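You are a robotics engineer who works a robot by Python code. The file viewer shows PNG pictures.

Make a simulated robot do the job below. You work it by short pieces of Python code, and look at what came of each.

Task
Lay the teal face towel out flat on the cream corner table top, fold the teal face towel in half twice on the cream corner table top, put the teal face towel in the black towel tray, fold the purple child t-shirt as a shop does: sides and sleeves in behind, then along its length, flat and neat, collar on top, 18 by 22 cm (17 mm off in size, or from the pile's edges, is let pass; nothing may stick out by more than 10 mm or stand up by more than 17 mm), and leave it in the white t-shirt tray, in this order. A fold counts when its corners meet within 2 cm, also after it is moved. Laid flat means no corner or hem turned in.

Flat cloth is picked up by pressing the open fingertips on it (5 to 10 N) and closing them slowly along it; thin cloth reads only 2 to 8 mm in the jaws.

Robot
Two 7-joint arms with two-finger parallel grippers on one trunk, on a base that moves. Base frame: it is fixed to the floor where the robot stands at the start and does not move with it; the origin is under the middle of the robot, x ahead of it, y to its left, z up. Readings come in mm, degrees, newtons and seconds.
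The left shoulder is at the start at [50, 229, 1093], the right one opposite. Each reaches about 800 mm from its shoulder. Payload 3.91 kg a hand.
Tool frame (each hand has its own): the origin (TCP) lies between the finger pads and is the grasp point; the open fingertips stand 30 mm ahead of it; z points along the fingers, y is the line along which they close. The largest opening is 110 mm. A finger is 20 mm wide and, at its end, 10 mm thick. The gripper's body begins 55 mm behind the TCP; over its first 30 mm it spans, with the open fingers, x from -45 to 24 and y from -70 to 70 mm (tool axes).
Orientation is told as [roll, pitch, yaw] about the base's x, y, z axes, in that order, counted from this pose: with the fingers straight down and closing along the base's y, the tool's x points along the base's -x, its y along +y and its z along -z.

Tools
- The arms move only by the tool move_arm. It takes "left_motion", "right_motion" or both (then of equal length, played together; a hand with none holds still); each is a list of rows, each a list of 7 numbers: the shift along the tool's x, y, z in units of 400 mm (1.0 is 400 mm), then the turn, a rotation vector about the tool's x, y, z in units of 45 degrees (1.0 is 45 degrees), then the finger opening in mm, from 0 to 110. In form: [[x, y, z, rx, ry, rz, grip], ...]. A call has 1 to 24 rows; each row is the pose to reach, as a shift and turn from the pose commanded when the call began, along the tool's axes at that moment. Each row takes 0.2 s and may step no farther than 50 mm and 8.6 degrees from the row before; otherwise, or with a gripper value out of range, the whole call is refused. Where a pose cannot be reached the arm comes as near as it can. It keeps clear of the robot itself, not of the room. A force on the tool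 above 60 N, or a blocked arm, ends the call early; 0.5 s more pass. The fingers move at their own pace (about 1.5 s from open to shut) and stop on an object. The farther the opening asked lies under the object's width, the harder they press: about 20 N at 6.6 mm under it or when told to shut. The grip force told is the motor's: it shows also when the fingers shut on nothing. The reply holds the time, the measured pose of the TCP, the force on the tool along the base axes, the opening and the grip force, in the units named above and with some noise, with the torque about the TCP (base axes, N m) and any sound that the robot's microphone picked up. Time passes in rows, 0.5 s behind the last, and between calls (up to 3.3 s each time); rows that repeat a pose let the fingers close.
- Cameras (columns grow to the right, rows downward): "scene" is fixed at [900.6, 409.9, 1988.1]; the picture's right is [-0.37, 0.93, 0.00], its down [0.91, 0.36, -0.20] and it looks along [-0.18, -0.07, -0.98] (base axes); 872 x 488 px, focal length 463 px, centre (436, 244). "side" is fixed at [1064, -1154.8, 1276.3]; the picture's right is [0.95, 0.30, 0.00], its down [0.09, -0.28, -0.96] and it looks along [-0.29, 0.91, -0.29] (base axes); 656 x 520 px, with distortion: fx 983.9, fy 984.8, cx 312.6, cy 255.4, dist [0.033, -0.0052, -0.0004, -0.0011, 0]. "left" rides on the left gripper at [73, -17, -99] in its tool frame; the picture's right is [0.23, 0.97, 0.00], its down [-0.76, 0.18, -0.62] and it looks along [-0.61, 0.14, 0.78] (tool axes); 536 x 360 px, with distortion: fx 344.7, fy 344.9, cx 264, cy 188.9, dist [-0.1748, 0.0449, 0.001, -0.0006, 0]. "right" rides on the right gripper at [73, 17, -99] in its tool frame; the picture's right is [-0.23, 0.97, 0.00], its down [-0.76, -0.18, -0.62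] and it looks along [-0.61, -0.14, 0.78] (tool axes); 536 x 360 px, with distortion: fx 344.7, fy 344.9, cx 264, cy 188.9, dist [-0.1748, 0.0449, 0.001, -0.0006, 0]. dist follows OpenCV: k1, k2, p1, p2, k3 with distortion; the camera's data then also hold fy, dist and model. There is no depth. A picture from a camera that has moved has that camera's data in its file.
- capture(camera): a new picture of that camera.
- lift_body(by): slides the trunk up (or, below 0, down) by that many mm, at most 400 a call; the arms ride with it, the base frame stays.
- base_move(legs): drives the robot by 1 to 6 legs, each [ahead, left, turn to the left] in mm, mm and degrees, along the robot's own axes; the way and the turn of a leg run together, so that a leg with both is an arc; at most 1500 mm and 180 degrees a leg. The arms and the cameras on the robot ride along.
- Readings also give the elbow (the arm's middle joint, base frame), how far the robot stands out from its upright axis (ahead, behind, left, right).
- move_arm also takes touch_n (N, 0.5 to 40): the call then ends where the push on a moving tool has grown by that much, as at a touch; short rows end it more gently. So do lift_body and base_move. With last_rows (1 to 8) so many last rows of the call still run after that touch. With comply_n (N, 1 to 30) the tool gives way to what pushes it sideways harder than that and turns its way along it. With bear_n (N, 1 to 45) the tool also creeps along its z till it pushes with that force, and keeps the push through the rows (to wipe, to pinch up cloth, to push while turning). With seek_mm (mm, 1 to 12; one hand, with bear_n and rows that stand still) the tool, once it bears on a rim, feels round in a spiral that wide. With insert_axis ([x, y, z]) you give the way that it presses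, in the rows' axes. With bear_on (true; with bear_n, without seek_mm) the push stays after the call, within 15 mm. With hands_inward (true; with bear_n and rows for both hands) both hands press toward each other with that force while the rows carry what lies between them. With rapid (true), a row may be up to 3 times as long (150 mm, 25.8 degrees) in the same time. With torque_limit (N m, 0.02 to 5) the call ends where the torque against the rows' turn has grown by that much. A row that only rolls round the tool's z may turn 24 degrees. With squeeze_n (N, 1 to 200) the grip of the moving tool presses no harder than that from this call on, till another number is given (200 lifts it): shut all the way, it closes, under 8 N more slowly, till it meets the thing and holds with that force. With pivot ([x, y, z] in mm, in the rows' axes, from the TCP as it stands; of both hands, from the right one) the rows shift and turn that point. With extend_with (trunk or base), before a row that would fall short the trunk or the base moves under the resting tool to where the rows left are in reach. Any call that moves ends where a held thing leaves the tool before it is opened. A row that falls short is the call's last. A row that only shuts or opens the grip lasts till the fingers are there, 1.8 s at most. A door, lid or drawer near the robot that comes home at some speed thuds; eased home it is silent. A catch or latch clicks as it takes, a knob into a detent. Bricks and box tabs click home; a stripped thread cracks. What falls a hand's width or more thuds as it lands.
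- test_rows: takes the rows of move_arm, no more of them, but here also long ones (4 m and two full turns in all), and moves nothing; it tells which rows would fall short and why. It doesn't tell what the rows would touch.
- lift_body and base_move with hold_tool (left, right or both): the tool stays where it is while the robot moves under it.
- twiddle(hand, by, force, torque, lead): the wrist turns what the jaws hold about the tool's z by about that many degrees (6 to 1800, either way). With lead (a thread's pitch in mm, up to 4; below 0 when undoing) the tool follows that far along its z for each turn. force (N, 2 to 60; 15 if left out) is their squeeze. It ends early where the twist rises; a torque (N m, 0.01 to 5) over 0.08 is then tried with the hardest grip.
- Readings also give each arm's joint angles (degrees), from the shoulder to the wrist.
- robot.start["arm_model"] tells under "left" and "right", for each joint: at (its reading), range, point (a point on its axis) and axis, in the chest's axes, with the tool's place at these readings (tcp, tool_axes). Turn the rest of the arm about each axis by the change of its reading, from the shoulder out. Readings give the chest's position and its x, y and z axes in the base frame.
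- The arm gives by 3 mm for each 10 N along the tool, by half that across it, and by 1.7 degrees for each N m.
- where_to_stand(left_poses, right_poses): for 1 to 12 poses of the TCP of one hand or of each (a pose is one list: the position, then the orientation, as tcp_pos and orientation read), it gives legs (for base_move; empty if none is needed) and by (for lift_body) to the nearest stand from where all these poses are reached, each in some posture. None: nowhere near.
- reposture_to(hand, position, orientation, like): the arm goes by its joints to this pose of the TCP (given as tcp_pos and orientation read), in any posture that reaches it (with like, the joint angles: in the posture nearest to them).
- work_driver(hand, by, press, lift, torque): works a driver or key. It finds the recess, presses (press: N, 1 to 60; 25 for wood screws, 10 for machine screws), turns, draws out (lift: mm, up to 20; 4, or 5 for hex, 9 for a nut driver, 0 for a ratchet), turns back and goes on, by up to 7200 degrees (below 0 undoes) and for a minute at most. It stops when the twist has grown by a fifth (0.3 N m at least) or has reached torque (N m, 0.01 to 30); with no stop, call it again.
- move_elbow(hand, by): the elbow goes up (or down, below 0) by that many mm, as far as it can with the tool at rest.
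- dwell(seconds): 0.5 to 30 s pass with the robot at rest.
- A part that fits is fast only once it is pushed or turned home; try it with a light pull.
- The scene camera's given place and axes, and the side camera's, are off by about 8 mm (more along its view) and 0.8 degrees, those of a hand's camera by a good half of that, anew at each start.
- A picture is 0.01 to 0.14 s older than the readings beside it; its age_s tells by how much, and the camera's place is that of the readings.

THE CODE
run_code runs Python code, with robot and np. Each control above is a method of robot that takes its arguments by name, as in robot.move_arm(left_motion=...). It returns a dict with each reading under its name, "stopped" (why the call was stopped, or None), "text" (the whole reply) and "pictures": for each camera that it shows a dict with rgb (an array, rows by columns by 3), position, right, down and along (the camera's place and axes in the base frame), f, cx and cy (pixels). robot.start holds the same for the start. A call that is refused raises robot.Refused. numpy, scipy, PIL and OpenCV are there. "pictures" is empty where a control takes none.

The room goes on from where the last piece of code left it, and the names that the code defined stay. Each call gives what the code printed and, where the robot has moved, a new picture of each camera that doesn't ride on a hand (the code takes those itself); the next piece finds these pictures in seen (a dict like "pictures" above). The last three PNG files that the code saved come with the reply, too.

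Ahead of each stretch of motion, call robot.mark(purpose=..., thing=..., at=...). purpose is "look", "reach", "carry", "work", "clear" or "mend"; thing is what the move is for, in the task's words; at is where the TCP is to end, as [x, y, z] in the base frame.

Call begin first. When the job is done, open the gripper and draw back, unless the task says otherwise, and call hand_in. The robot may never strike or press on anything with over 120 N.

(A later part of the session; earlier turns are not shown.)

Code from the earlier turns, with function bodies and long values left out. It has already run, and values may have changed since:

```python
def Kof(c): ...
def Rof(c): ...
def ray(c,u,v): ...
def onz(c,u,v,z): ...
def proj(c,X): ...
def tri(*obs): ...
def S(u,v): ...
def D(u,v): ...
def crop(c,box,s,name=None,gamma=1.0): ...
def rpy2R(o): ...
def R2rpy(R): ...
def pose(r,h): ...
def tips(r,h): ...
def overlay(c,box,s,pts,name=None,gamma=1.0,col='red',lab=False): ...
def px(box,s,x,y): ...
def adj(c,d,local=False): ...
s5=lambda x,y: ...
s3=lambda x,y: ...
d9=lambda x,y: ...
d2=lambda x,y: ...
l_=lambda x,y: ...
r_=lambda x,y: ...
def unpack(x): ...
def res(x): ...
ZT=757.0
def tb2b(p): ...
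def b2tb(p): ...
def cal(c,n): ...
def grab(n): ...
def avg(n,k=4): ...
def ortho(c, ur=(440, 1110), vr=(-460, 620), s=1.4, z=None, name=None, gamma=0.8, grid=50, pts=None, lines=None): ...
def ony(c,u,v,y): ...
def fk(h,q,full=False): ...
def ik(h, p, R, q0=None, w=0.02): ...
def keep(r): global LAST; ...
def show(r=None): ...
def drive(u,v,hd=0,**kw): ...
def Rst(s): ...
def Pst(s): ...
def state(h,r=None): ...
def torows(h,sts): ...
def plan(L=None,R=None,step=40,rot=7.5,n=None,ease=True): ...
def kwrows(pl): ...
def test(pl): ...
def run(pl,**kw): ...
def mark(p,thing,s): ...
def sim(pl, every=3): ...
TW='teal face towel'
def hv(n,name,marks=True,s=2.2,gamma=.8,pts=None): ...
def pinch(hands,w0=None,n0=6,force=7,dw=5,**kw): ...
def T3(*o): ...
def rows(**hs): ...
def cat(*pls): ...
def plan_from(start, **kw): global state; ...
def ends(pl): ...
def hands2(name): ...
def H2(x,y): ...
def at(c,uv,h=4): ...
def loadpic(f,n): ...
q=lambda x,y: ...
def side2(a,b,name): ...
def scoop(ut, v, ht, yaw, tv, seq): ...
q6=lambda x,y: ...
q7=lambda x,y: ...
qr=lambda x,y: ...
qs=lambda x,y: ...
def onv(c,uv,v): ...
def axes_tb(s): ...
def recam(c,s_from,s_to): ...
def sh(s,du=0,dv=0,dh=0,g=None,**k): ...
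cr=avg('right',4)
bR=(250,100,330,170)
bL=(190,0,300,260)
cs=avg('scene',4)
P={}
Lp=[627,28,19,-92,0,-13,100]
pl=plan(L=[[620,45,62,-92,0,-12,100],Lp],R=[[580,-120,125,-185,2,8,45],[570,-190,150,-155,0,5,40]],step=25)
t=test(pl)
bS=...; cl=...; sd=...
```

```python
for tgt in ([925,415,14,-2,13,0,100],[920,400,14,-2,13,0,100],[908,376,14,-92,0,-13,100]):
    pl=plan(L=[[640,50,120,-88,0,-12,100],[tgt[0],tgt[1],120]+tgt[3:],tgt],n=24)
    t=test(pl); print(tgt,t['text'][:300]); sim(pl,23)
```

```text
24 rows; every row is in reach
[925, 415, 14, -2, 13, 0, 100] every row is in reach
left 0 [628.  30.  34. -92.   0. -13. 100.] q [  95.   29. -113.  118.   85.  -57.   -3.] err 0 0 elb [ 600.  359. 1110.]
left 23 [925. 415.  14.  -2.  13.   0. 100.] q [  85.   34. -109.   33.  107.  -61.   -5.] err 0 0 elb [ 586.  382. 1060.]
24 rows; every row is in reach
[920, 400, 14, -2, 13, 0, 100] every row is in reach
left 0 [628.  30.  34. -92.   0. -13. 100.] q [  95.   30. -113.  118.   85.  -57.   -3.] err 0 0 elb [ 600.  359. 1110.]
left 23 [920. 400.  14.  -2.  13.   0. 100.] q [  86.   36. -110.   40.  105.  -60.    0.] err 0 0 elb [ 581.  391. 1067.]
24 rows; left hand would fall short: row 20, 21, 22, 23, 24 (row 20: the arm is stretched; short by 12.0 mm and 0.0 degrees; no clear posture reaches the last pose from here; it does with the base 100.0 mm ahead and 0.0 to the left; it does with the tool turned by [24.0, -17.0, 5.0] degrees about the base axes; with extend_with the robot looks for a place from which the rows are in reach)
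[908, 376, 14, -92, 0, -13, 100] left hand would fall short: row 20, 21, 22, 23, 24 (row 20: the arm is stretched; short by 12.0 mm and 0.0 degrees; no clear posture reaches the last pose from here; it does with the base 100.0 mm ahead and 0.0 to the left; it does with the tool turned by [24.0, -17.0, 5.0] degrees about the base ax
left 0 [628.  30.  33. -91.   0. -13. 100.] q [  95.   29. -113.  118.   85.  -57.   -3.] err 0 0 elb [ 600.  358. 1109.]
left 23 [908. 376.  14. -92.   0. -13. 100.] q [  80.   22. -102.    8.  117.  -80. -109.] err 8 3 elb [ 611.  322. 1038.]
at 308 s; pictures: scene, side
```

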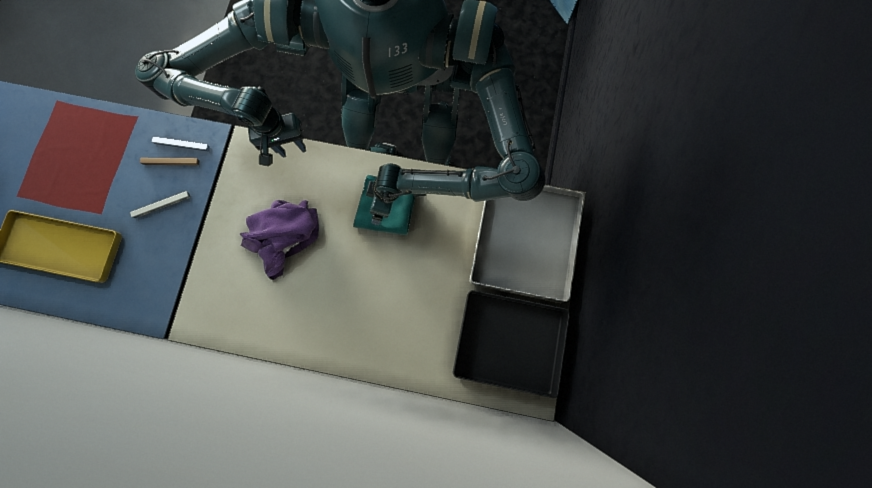

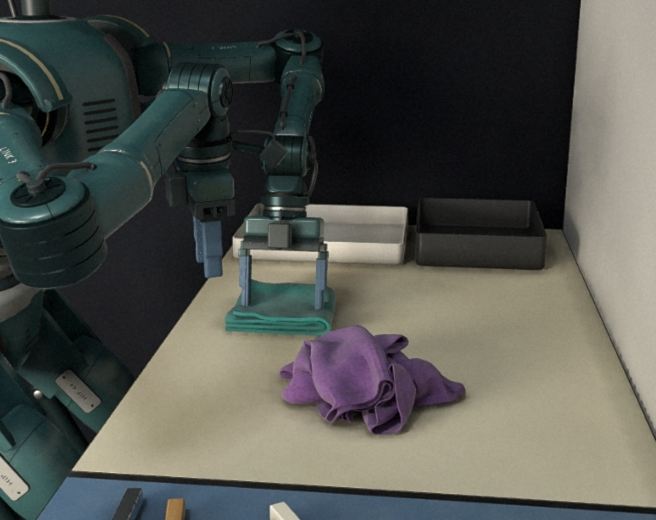

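```python
pinch(['left'],n0=3,force=10,dw=7); show()
hv('left','cl.png',marks=False,gamma=0.6)
sd=avg('side',4); bS=(205,250,345,350); crop(sd,bS,9,'sd.png',0.7)
cs=avg('scene',2)
im=ortho(cs,(520,730),(-70,140),4.5,gamma=0.7,name='sc.png',grid=20,z=ZT+14)
```

```text
t 313.7 stop: None base [271.1, 41.8, 10.4] chest [ 272.02   -7.57 1091.4 ]
  left tip [628.04  26.52  15.77] rpy [  0.7  -13.   -92.08] w 24.2 gf 18.9 F [ 0.63  0.09 10.3 ] elb [ 603.  354. 1098.] q [  93.   29. -114.  117.   82.  -56.   -3.]
  right tip [ 569.06 -190.58  148.93] rpy [  -4.9     2.1  -155.48] w 41.3 gf 0.1 F [-0.47  0.8   0.7 ] elb [ 496. -487. 1031.] q [ 67.  57. -57. 139. -86. 103.  55.]
at 314 s; pictures: scene, side, cl.png, sd.png, sc.png
```

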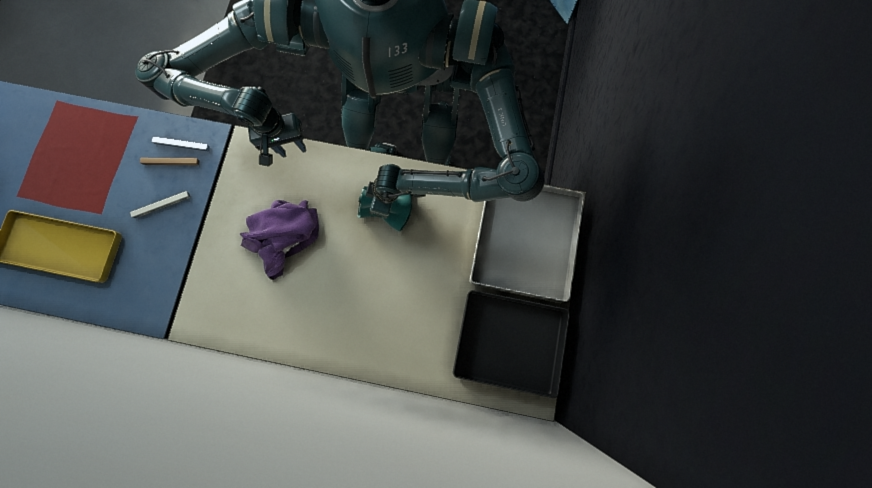

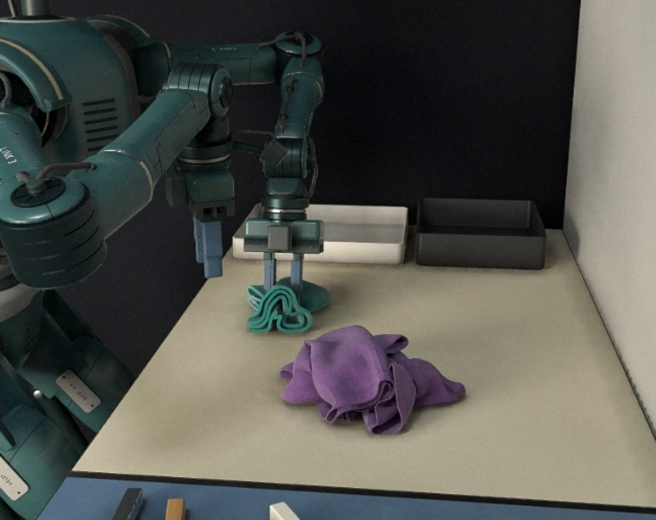

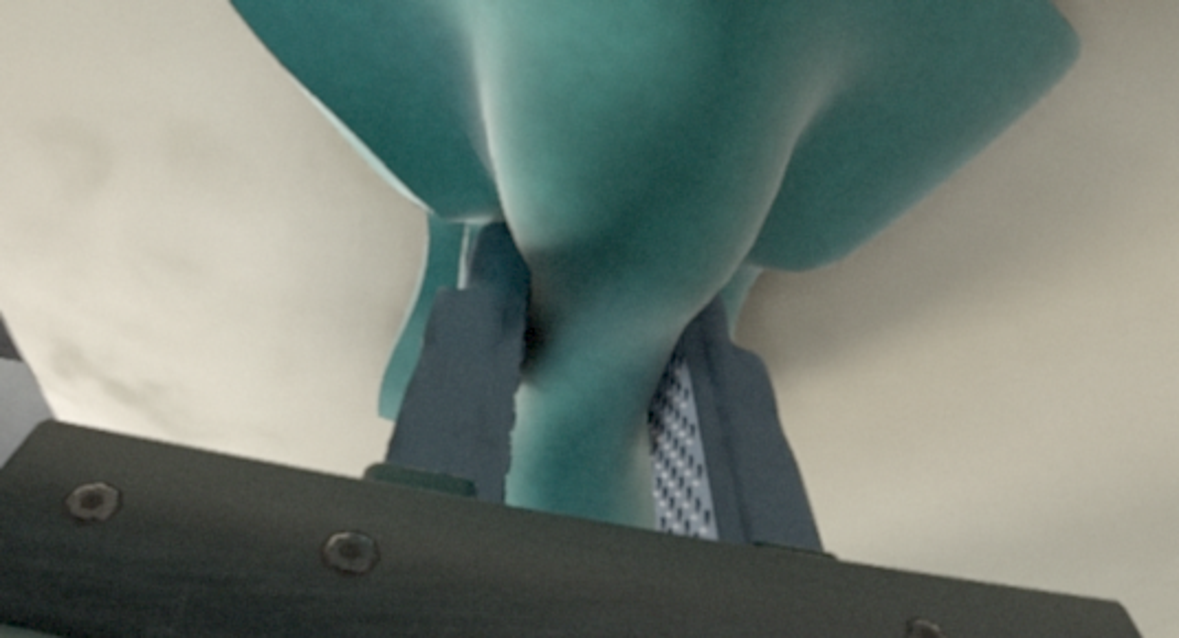

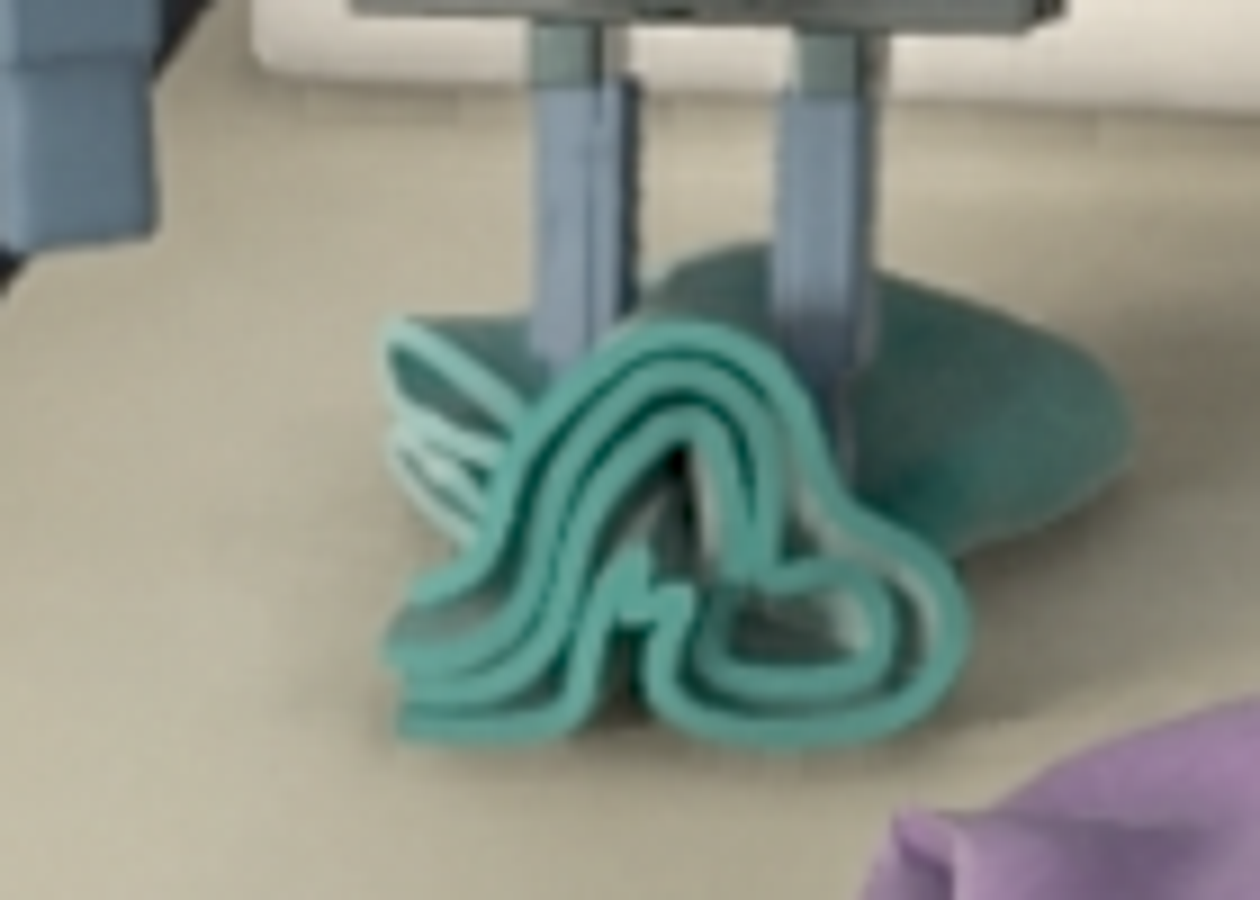

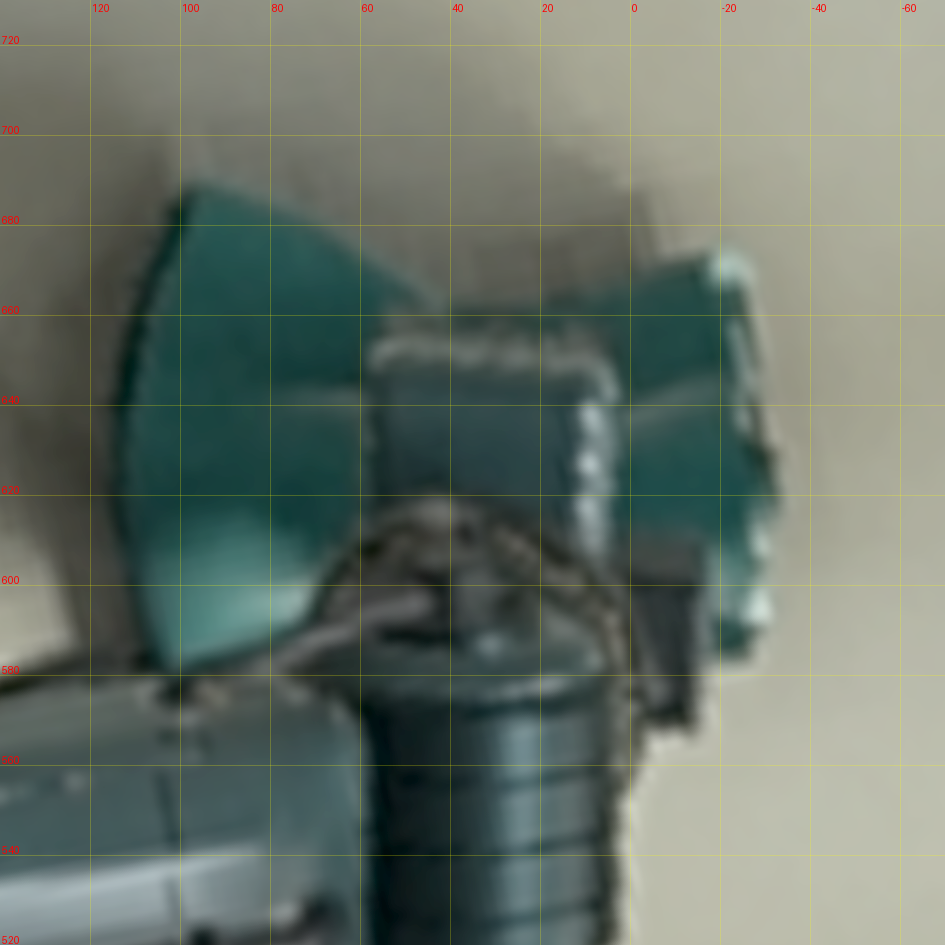

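```python
mark('carry',TW,[925,415,18,-2,13,0,0])
pl=plan(L=[[628,27,45,-92,0,-13,0],[636,38,95,-90,0.5,-13,0]],n=7)
run(pl); show()
hv('left','cl.png',marks=False,gamma=0.6)
sd=avg('side',2); bS=(215,200,355,340); crop(sd,bS,8,'sd.png',0.7)
```

```text
t 315.7 stop: None base [271.1, 41.8, 10.4] chest [ 272.02   -7.57 1095.3 ]
  left tip [634.93  37.97  90.27] rpy [  0.1  -13.   -89.98] w 21.8 gf 18.4 F [-0.8  -0.47 -0.4 ] elb [ 588.  375. 1138.] q [ 100.   33. -108.  120.   93.  -62.   -6.]
  right tip [ 569.53 -190.26  149.33] rpy [  -4.9     2.1  -155.48] w 41.3 gf 0.1 F [-0.12  1.04  0.5 ] elb [ 495. -487. 1033.] q [ 67.  57. -57. 139. -87. 102.  54.]
at 316 s; pictures: scene, side, cl.png, sd.png
```

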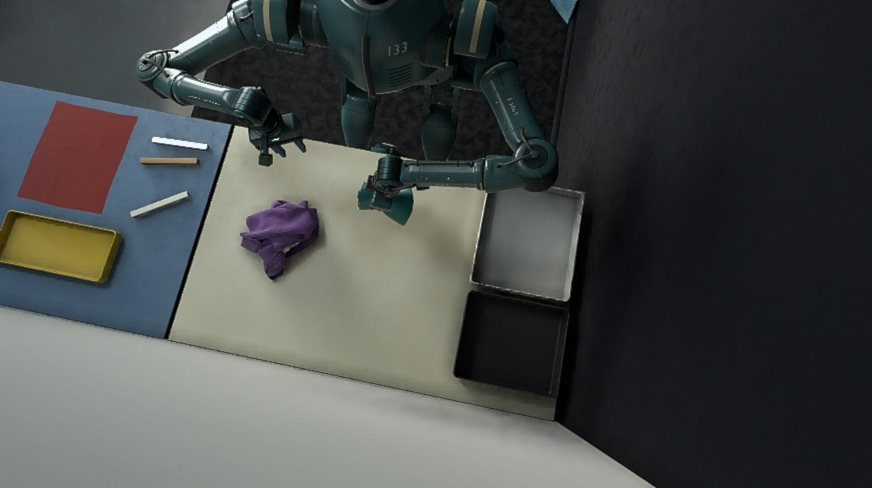

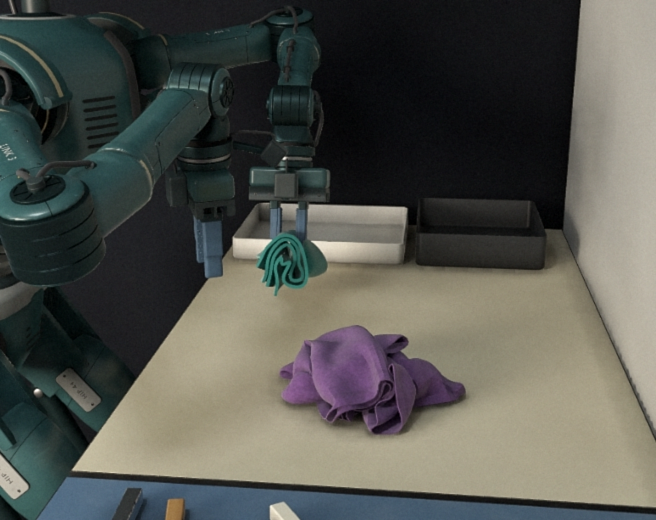

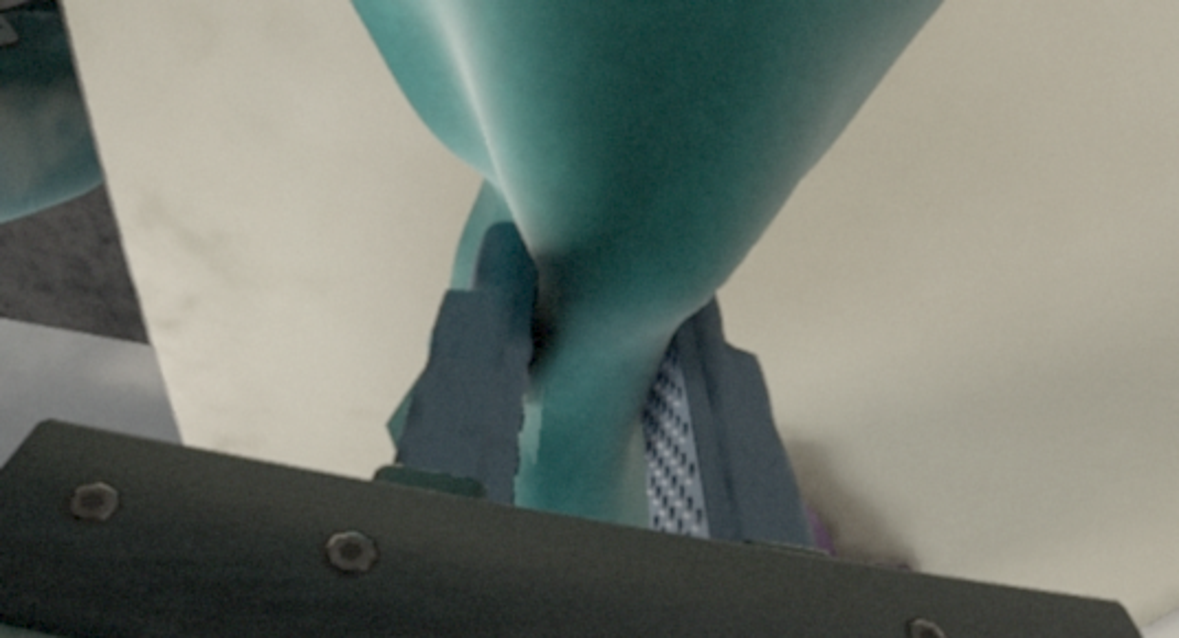

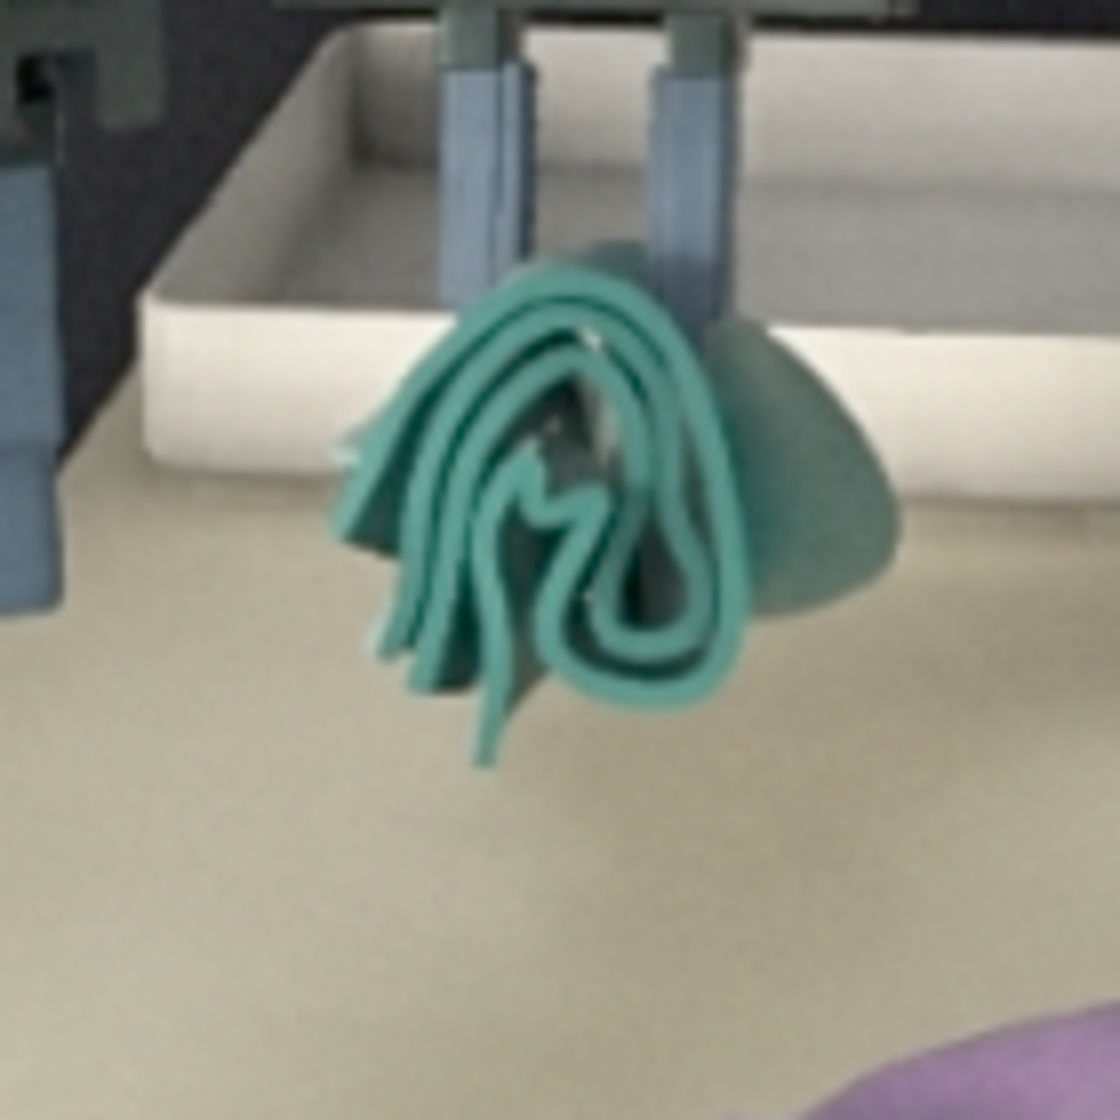

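```python
for nm,p,v in [('bottom end',(485,768),-12),('2nd',(428,688),-12),('3rd',(390,655),-12),('top',(345,535),-12),('spine',(660,708),-10),('ridge',(575,262),-20),('rim spine',(800,610),105),('rim spine out',(900,520),112),('rim ridge',(630,242),115),('rim free',(335,455),112)]:
    print(nm,np.round(onv(sd,px(bS,8,*p),v),1))
cs=avg('scene',2)
im=ortho(cs,(540,750),(-60,150),4.5,gamma=0.7,name='sc.png',grid=20,z=ZT+90)
cr=grab('right'); hv('right','cr.png',marks=False,gamma=0.7)
im=ortho(cs,(790,1060),(290,590),3.4,gamma=0.45,name='tray.png',grid=20,z=ZT+3)
```

```text
bottom end [622.3 -12.   50.9]
2nd [612.3 -12.   65.6]
3rd [605.5 -12.   71.5]
top [597.8 -12.   93.6]
spine [653.6 -10.   62.8]
ridge [640.8 -20.  147.3]
rim spine [664.4 105.   43.9]
rim spine out [682.9 112.   60.5]
rim ridge [630.6 115.  113.3]
rim free [573.1 112.   69.7]
at 316 s; pictures: sc.png, cr.png, tray.png
```

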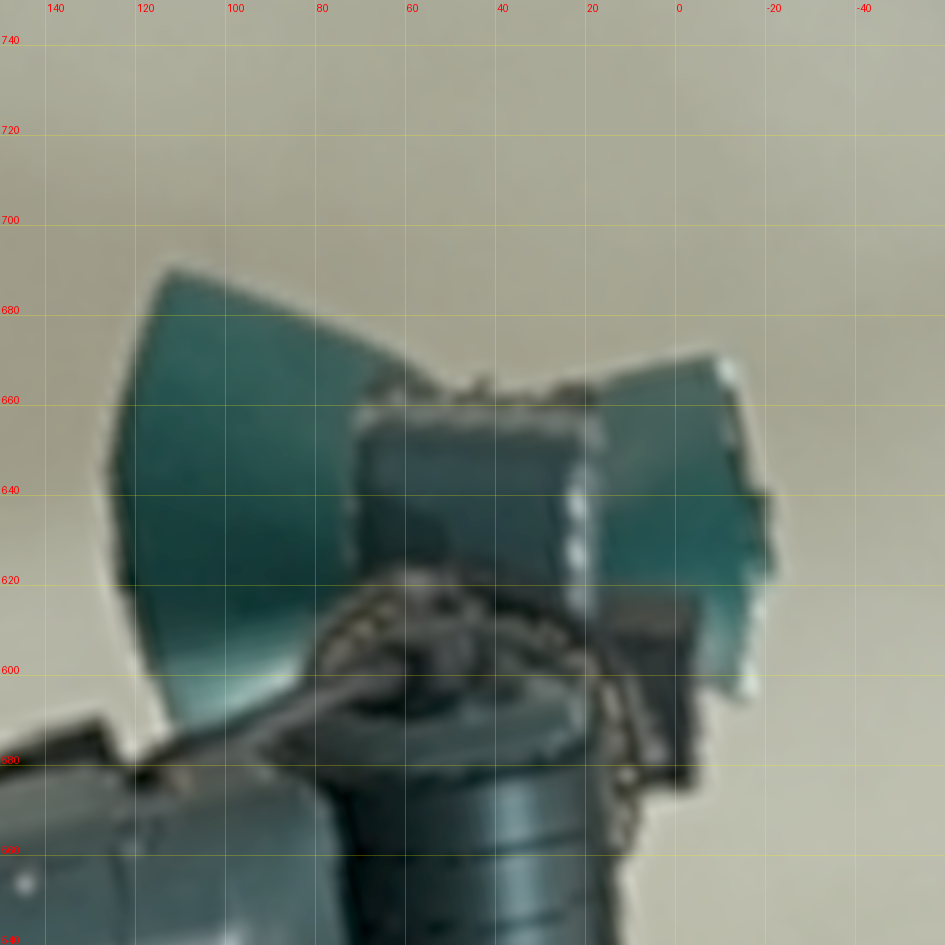

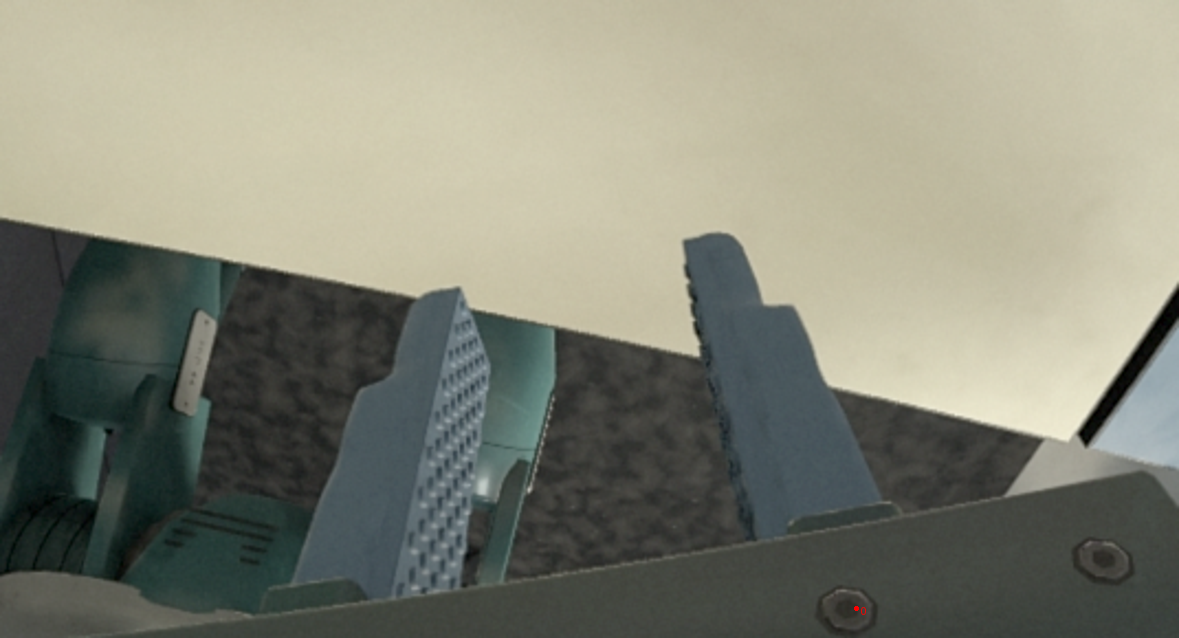

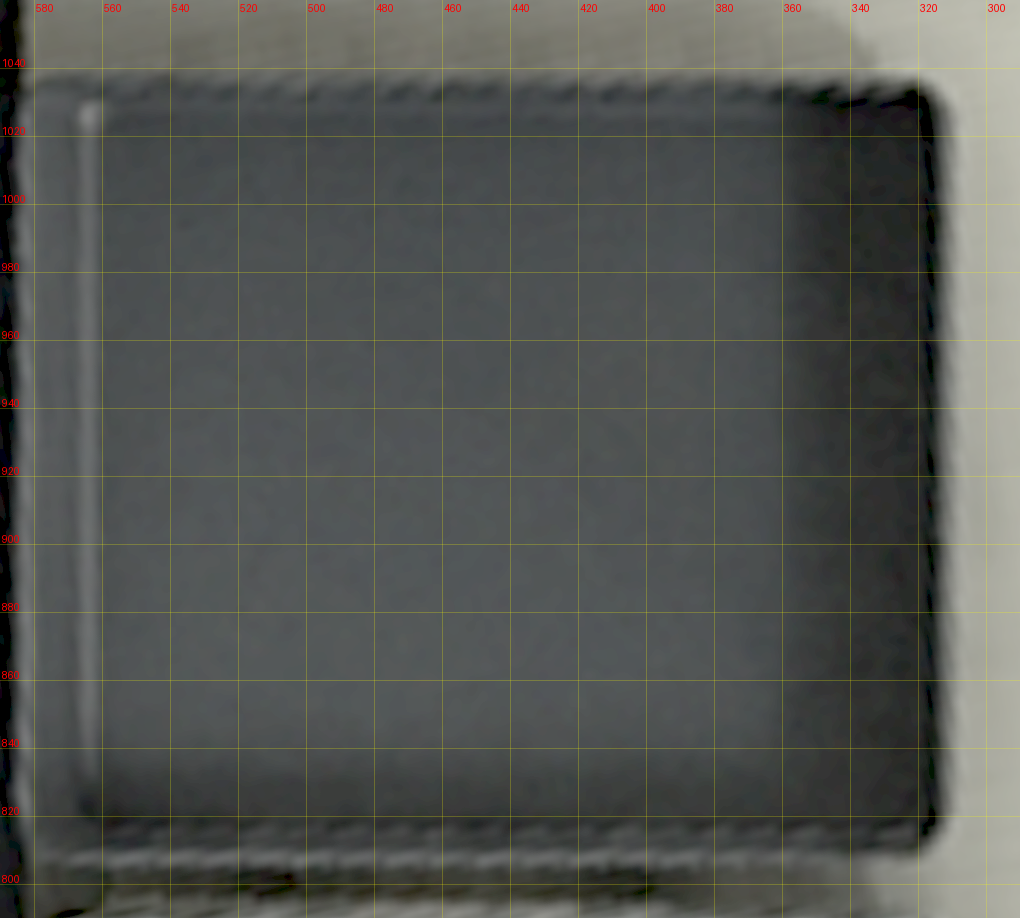

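```python
pl=plan(L=[[700,110,128,-72,4,-11,0],[860,300,136,-22,11,-4,0],[922,385,118,-3,12,0,0],[927,392,62,-1,12,0,0]],n=20)
pA=rows(left=[[927,394,51,-1,12,0,0],[927,399,43,-1,12,0,0],[927,406,35,-1,12,0,0]])
pl=cat(pl,pA)
for s in pl['left']: print(np.round(s[:3]),end=' ')
t=test(pl); print(t['text'][:300])
if 'every row' in t['text']:
    run(pl); show()
    hv('left','cl.png',marks=False,gamma=0.55)
    cs=avg('scene',3)
    im=ortho(cs,(790,1060),(290,590),3.4,gamma=0.5,name='tray.png',grid=20,z=ZT+15)
```

```text
[644.  47.  97.] [661.  66. 109.] [678.  86. 121.] [697. 106. 128.] [715. 127. 129.] [732. 147. 131.] [749. 166. 132.] [766. 185. 133.] [782. 205. 134.] [799. 224. 135.] [815. 244. 135.] [832. 264. 136.] [848. 285. 136.] [865. 307. 136.] [882. 330. 134.] [899. 353. 131.] [915. 376. 124.] [925. 389. 104.] [927. 392.  76.] [927. 392.  62.] [927. 394.  51.] [927. 399.  43.] [927. 406.  35.] 23 rows; every row is in reach
every row is in reach
t 321.0 stop: None base [271.1, 41.8, 10.4] chest [ 272.2   -7.7 1092.2]
  left tip [925.97 407.12  37.47] rpy [  0.6  -12.1   -0.88] w 21.4 gf 18.0 F [-0.81 -0.56  0.7 ] elb [ 587.  382. 1072.] q [  87.   35. -107.   35.  104.  -65.   -1.]
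  right tip [ 569.59 -190.48  149.23] rpy [  -4.9     2.1  -155.48] w 41.3 gf 0.0 F [-0.27  0.76  0.7 ] elb [ 496. -488. 1032.] q [ 67.  57. -57. 139. -87. 103.  55.]
at 324 s; pictures: scene, side, cl.png, tray.png
```

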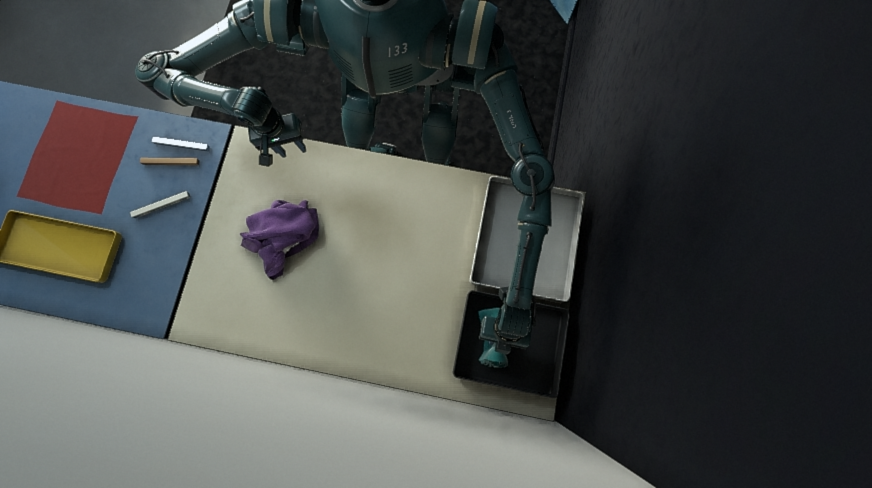

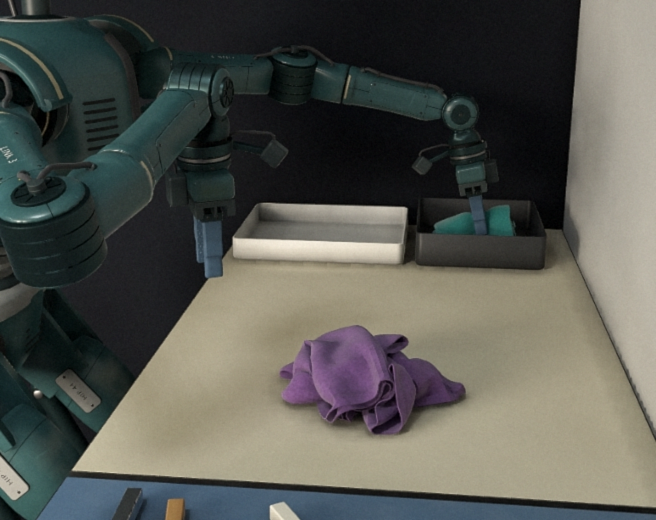

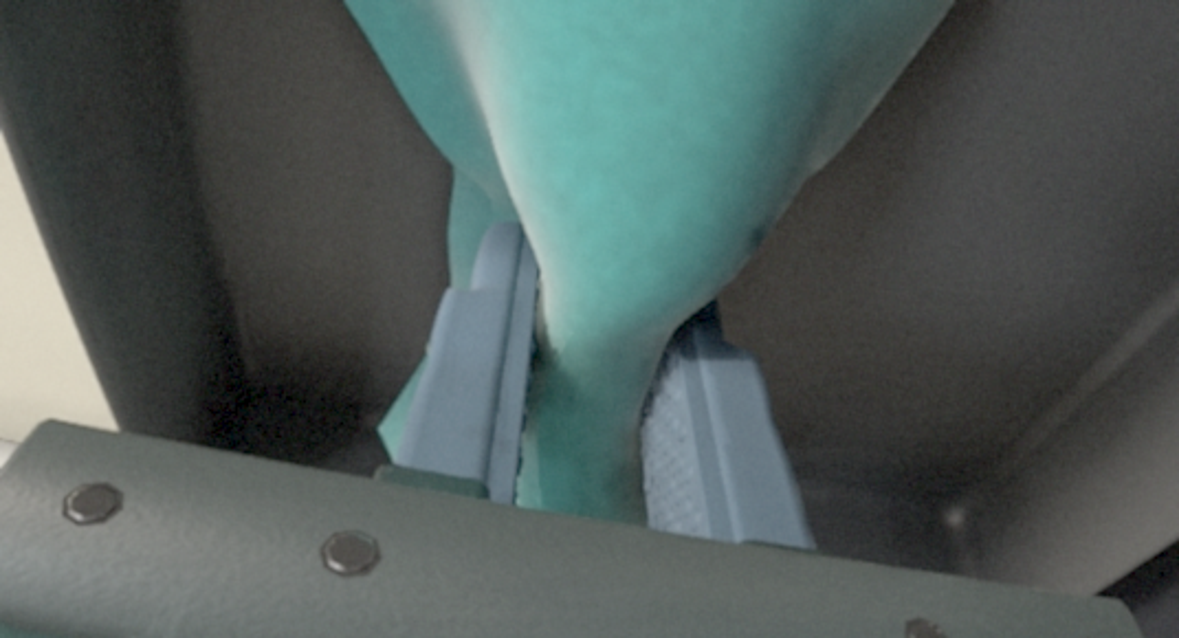

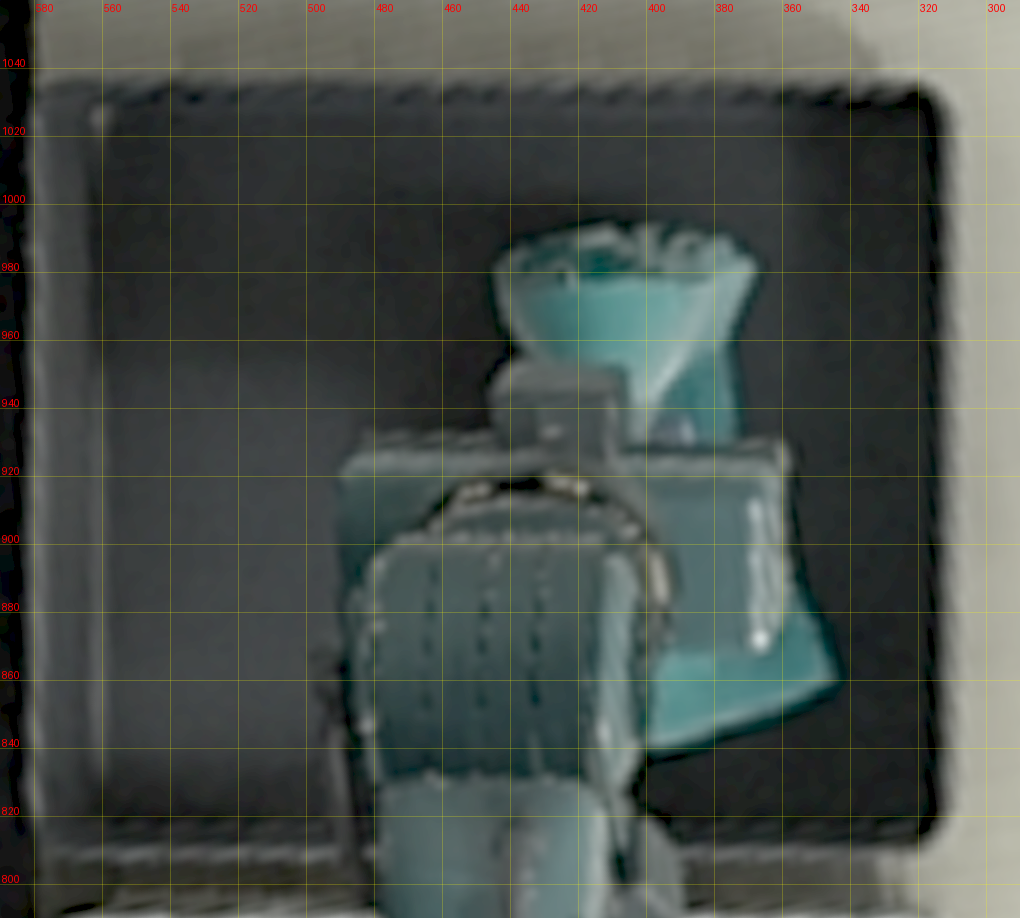

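```python
pl=rows(left=[[926,409,35,-1,12,0,28],[926,411,33,-1,12,0,35],[926,413,31,-1,12,0,42],[926,415,29,-1,12,0,49],[926,416,27,-1,12,0,56]])
run(pl); show()
hv('left','cl.png',marks=False,gamma=0.55)
cs=avg('scene',4)
im=ortho(cs,(790,1060),(290,590),3.4,gamma=0.5,name='tray.png',grid=20,z=ZT+15)
```

```text
t 325.2 stop: None base [271.1, 41.8, 10.4] chest [ 272.21   -7.6  1092.2 ]
  left tip [926.34 416.46  27.18] rpy [  0.1  -12.2   -0.88] w 56.2 gf 0.2 F [-0.93 -0.64  0.5 ] elb [ 588.  379. 1063.] q [  85.   34. -106.   31.  105.  -65.   -5.]
  right tip [ 569.61 -190.38  149.23] rpy [  -4.9     2.1  -155.48] w 41.3 gf 0.0 F [-0.25  0.86  0.7 ] elb [ 496. -488. 1032.] q [ 67.  57. -57. 139. -87. 103.  55.]
at 325 s; pictures: scene, side, cl.png, tray.png
```

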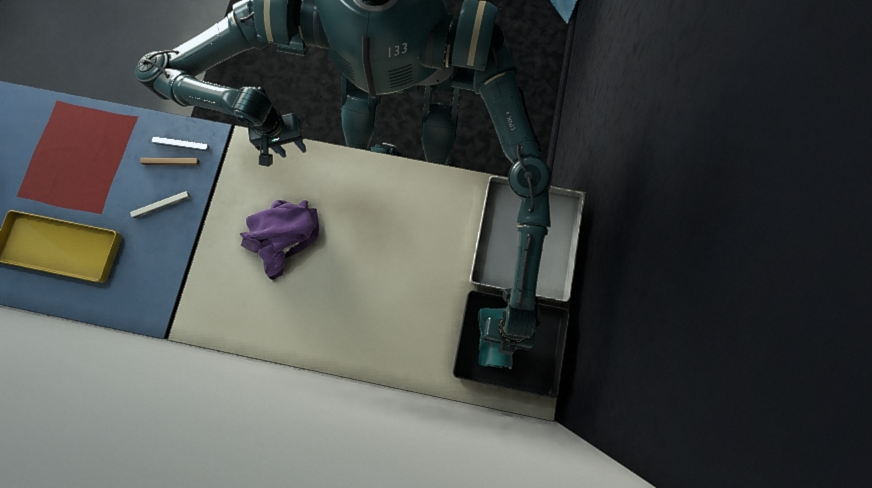

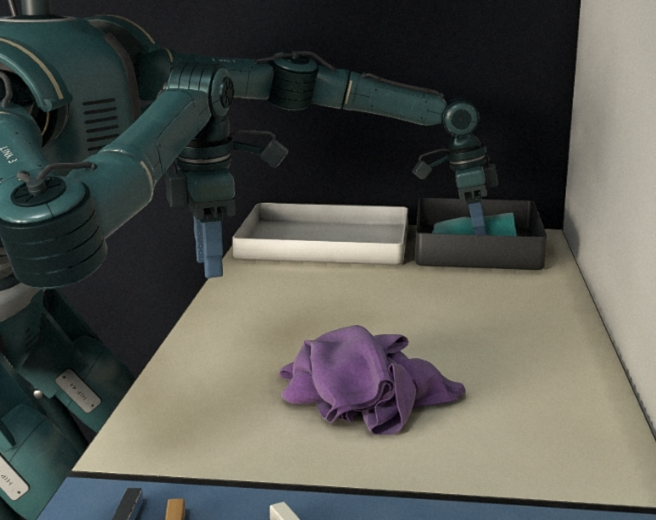

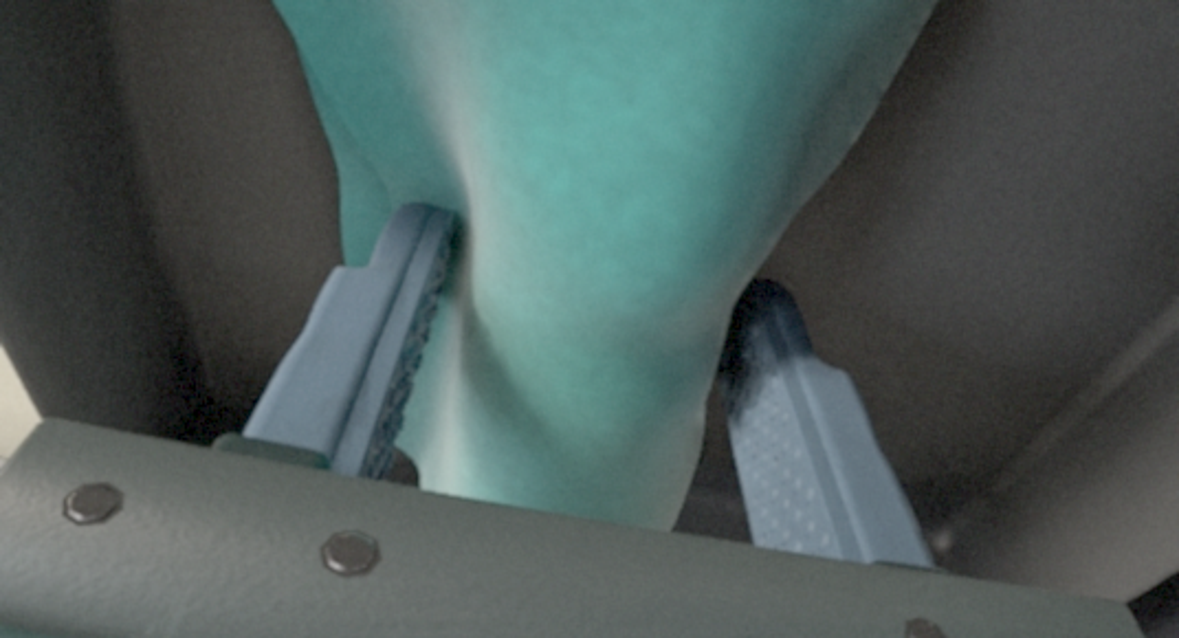

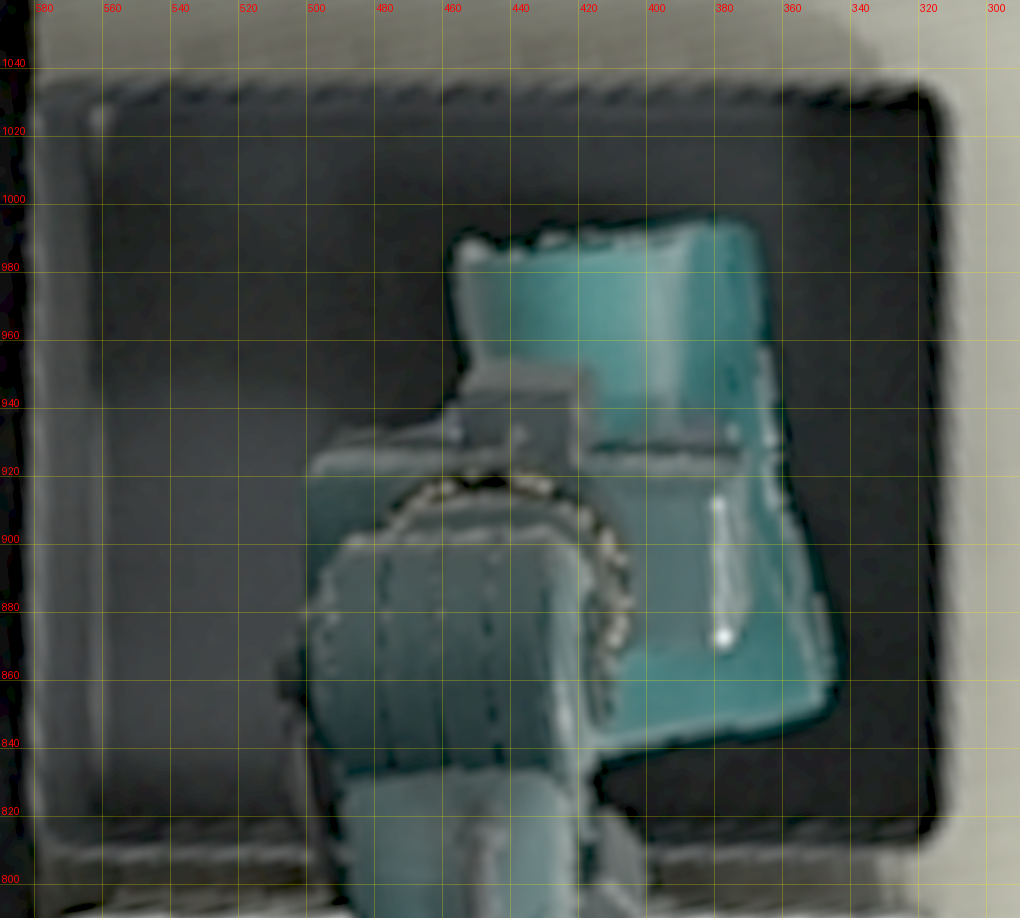

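```python
pl=rows(left=[[926,420,26,-1,12,0,65],[926,424,25,-1,12,0,74],[926,428,24,-1,12,0,83],[926,432,23,-1,12,0,92],[926,436,23,-1,12,0,100]])
run(pl); show()
hv('left','cl.png',marks=False,gamma=0.55)
cs=avg('scene',4)
im=ortho(cs,(790,1060),(290,590),3.4,gamma=0.5,name='tray.png',grid=20,z=ZT+15)
```

```text
t 326.7 stop: None base [271.1, 41.8, 10.4] chest [ 272.21   -7.6  1092.2 ]
  left tip [926.   435.28  22.41] rpy [  0.   -11.6   -1.28] w 100.2 gf 0.1 F [-0.65 -0.8   1.1 ] elb [ 596.  361. 1052.] q [  83.   30. -103.   20.  106.  -67.  -13.]
  right tip [ 569.61 -190.38  149.23] rpy [  -4.9     2.1  -155.48] w 41.3 gf 0.0 F [-0.25  0.86  0.7 ] elb [ 496. -488. 1032.] q [ 67.  57. -57. 139. -87. 103.  55.]
at 327 s; pictures: scene, side, cl.png, tray.png
```

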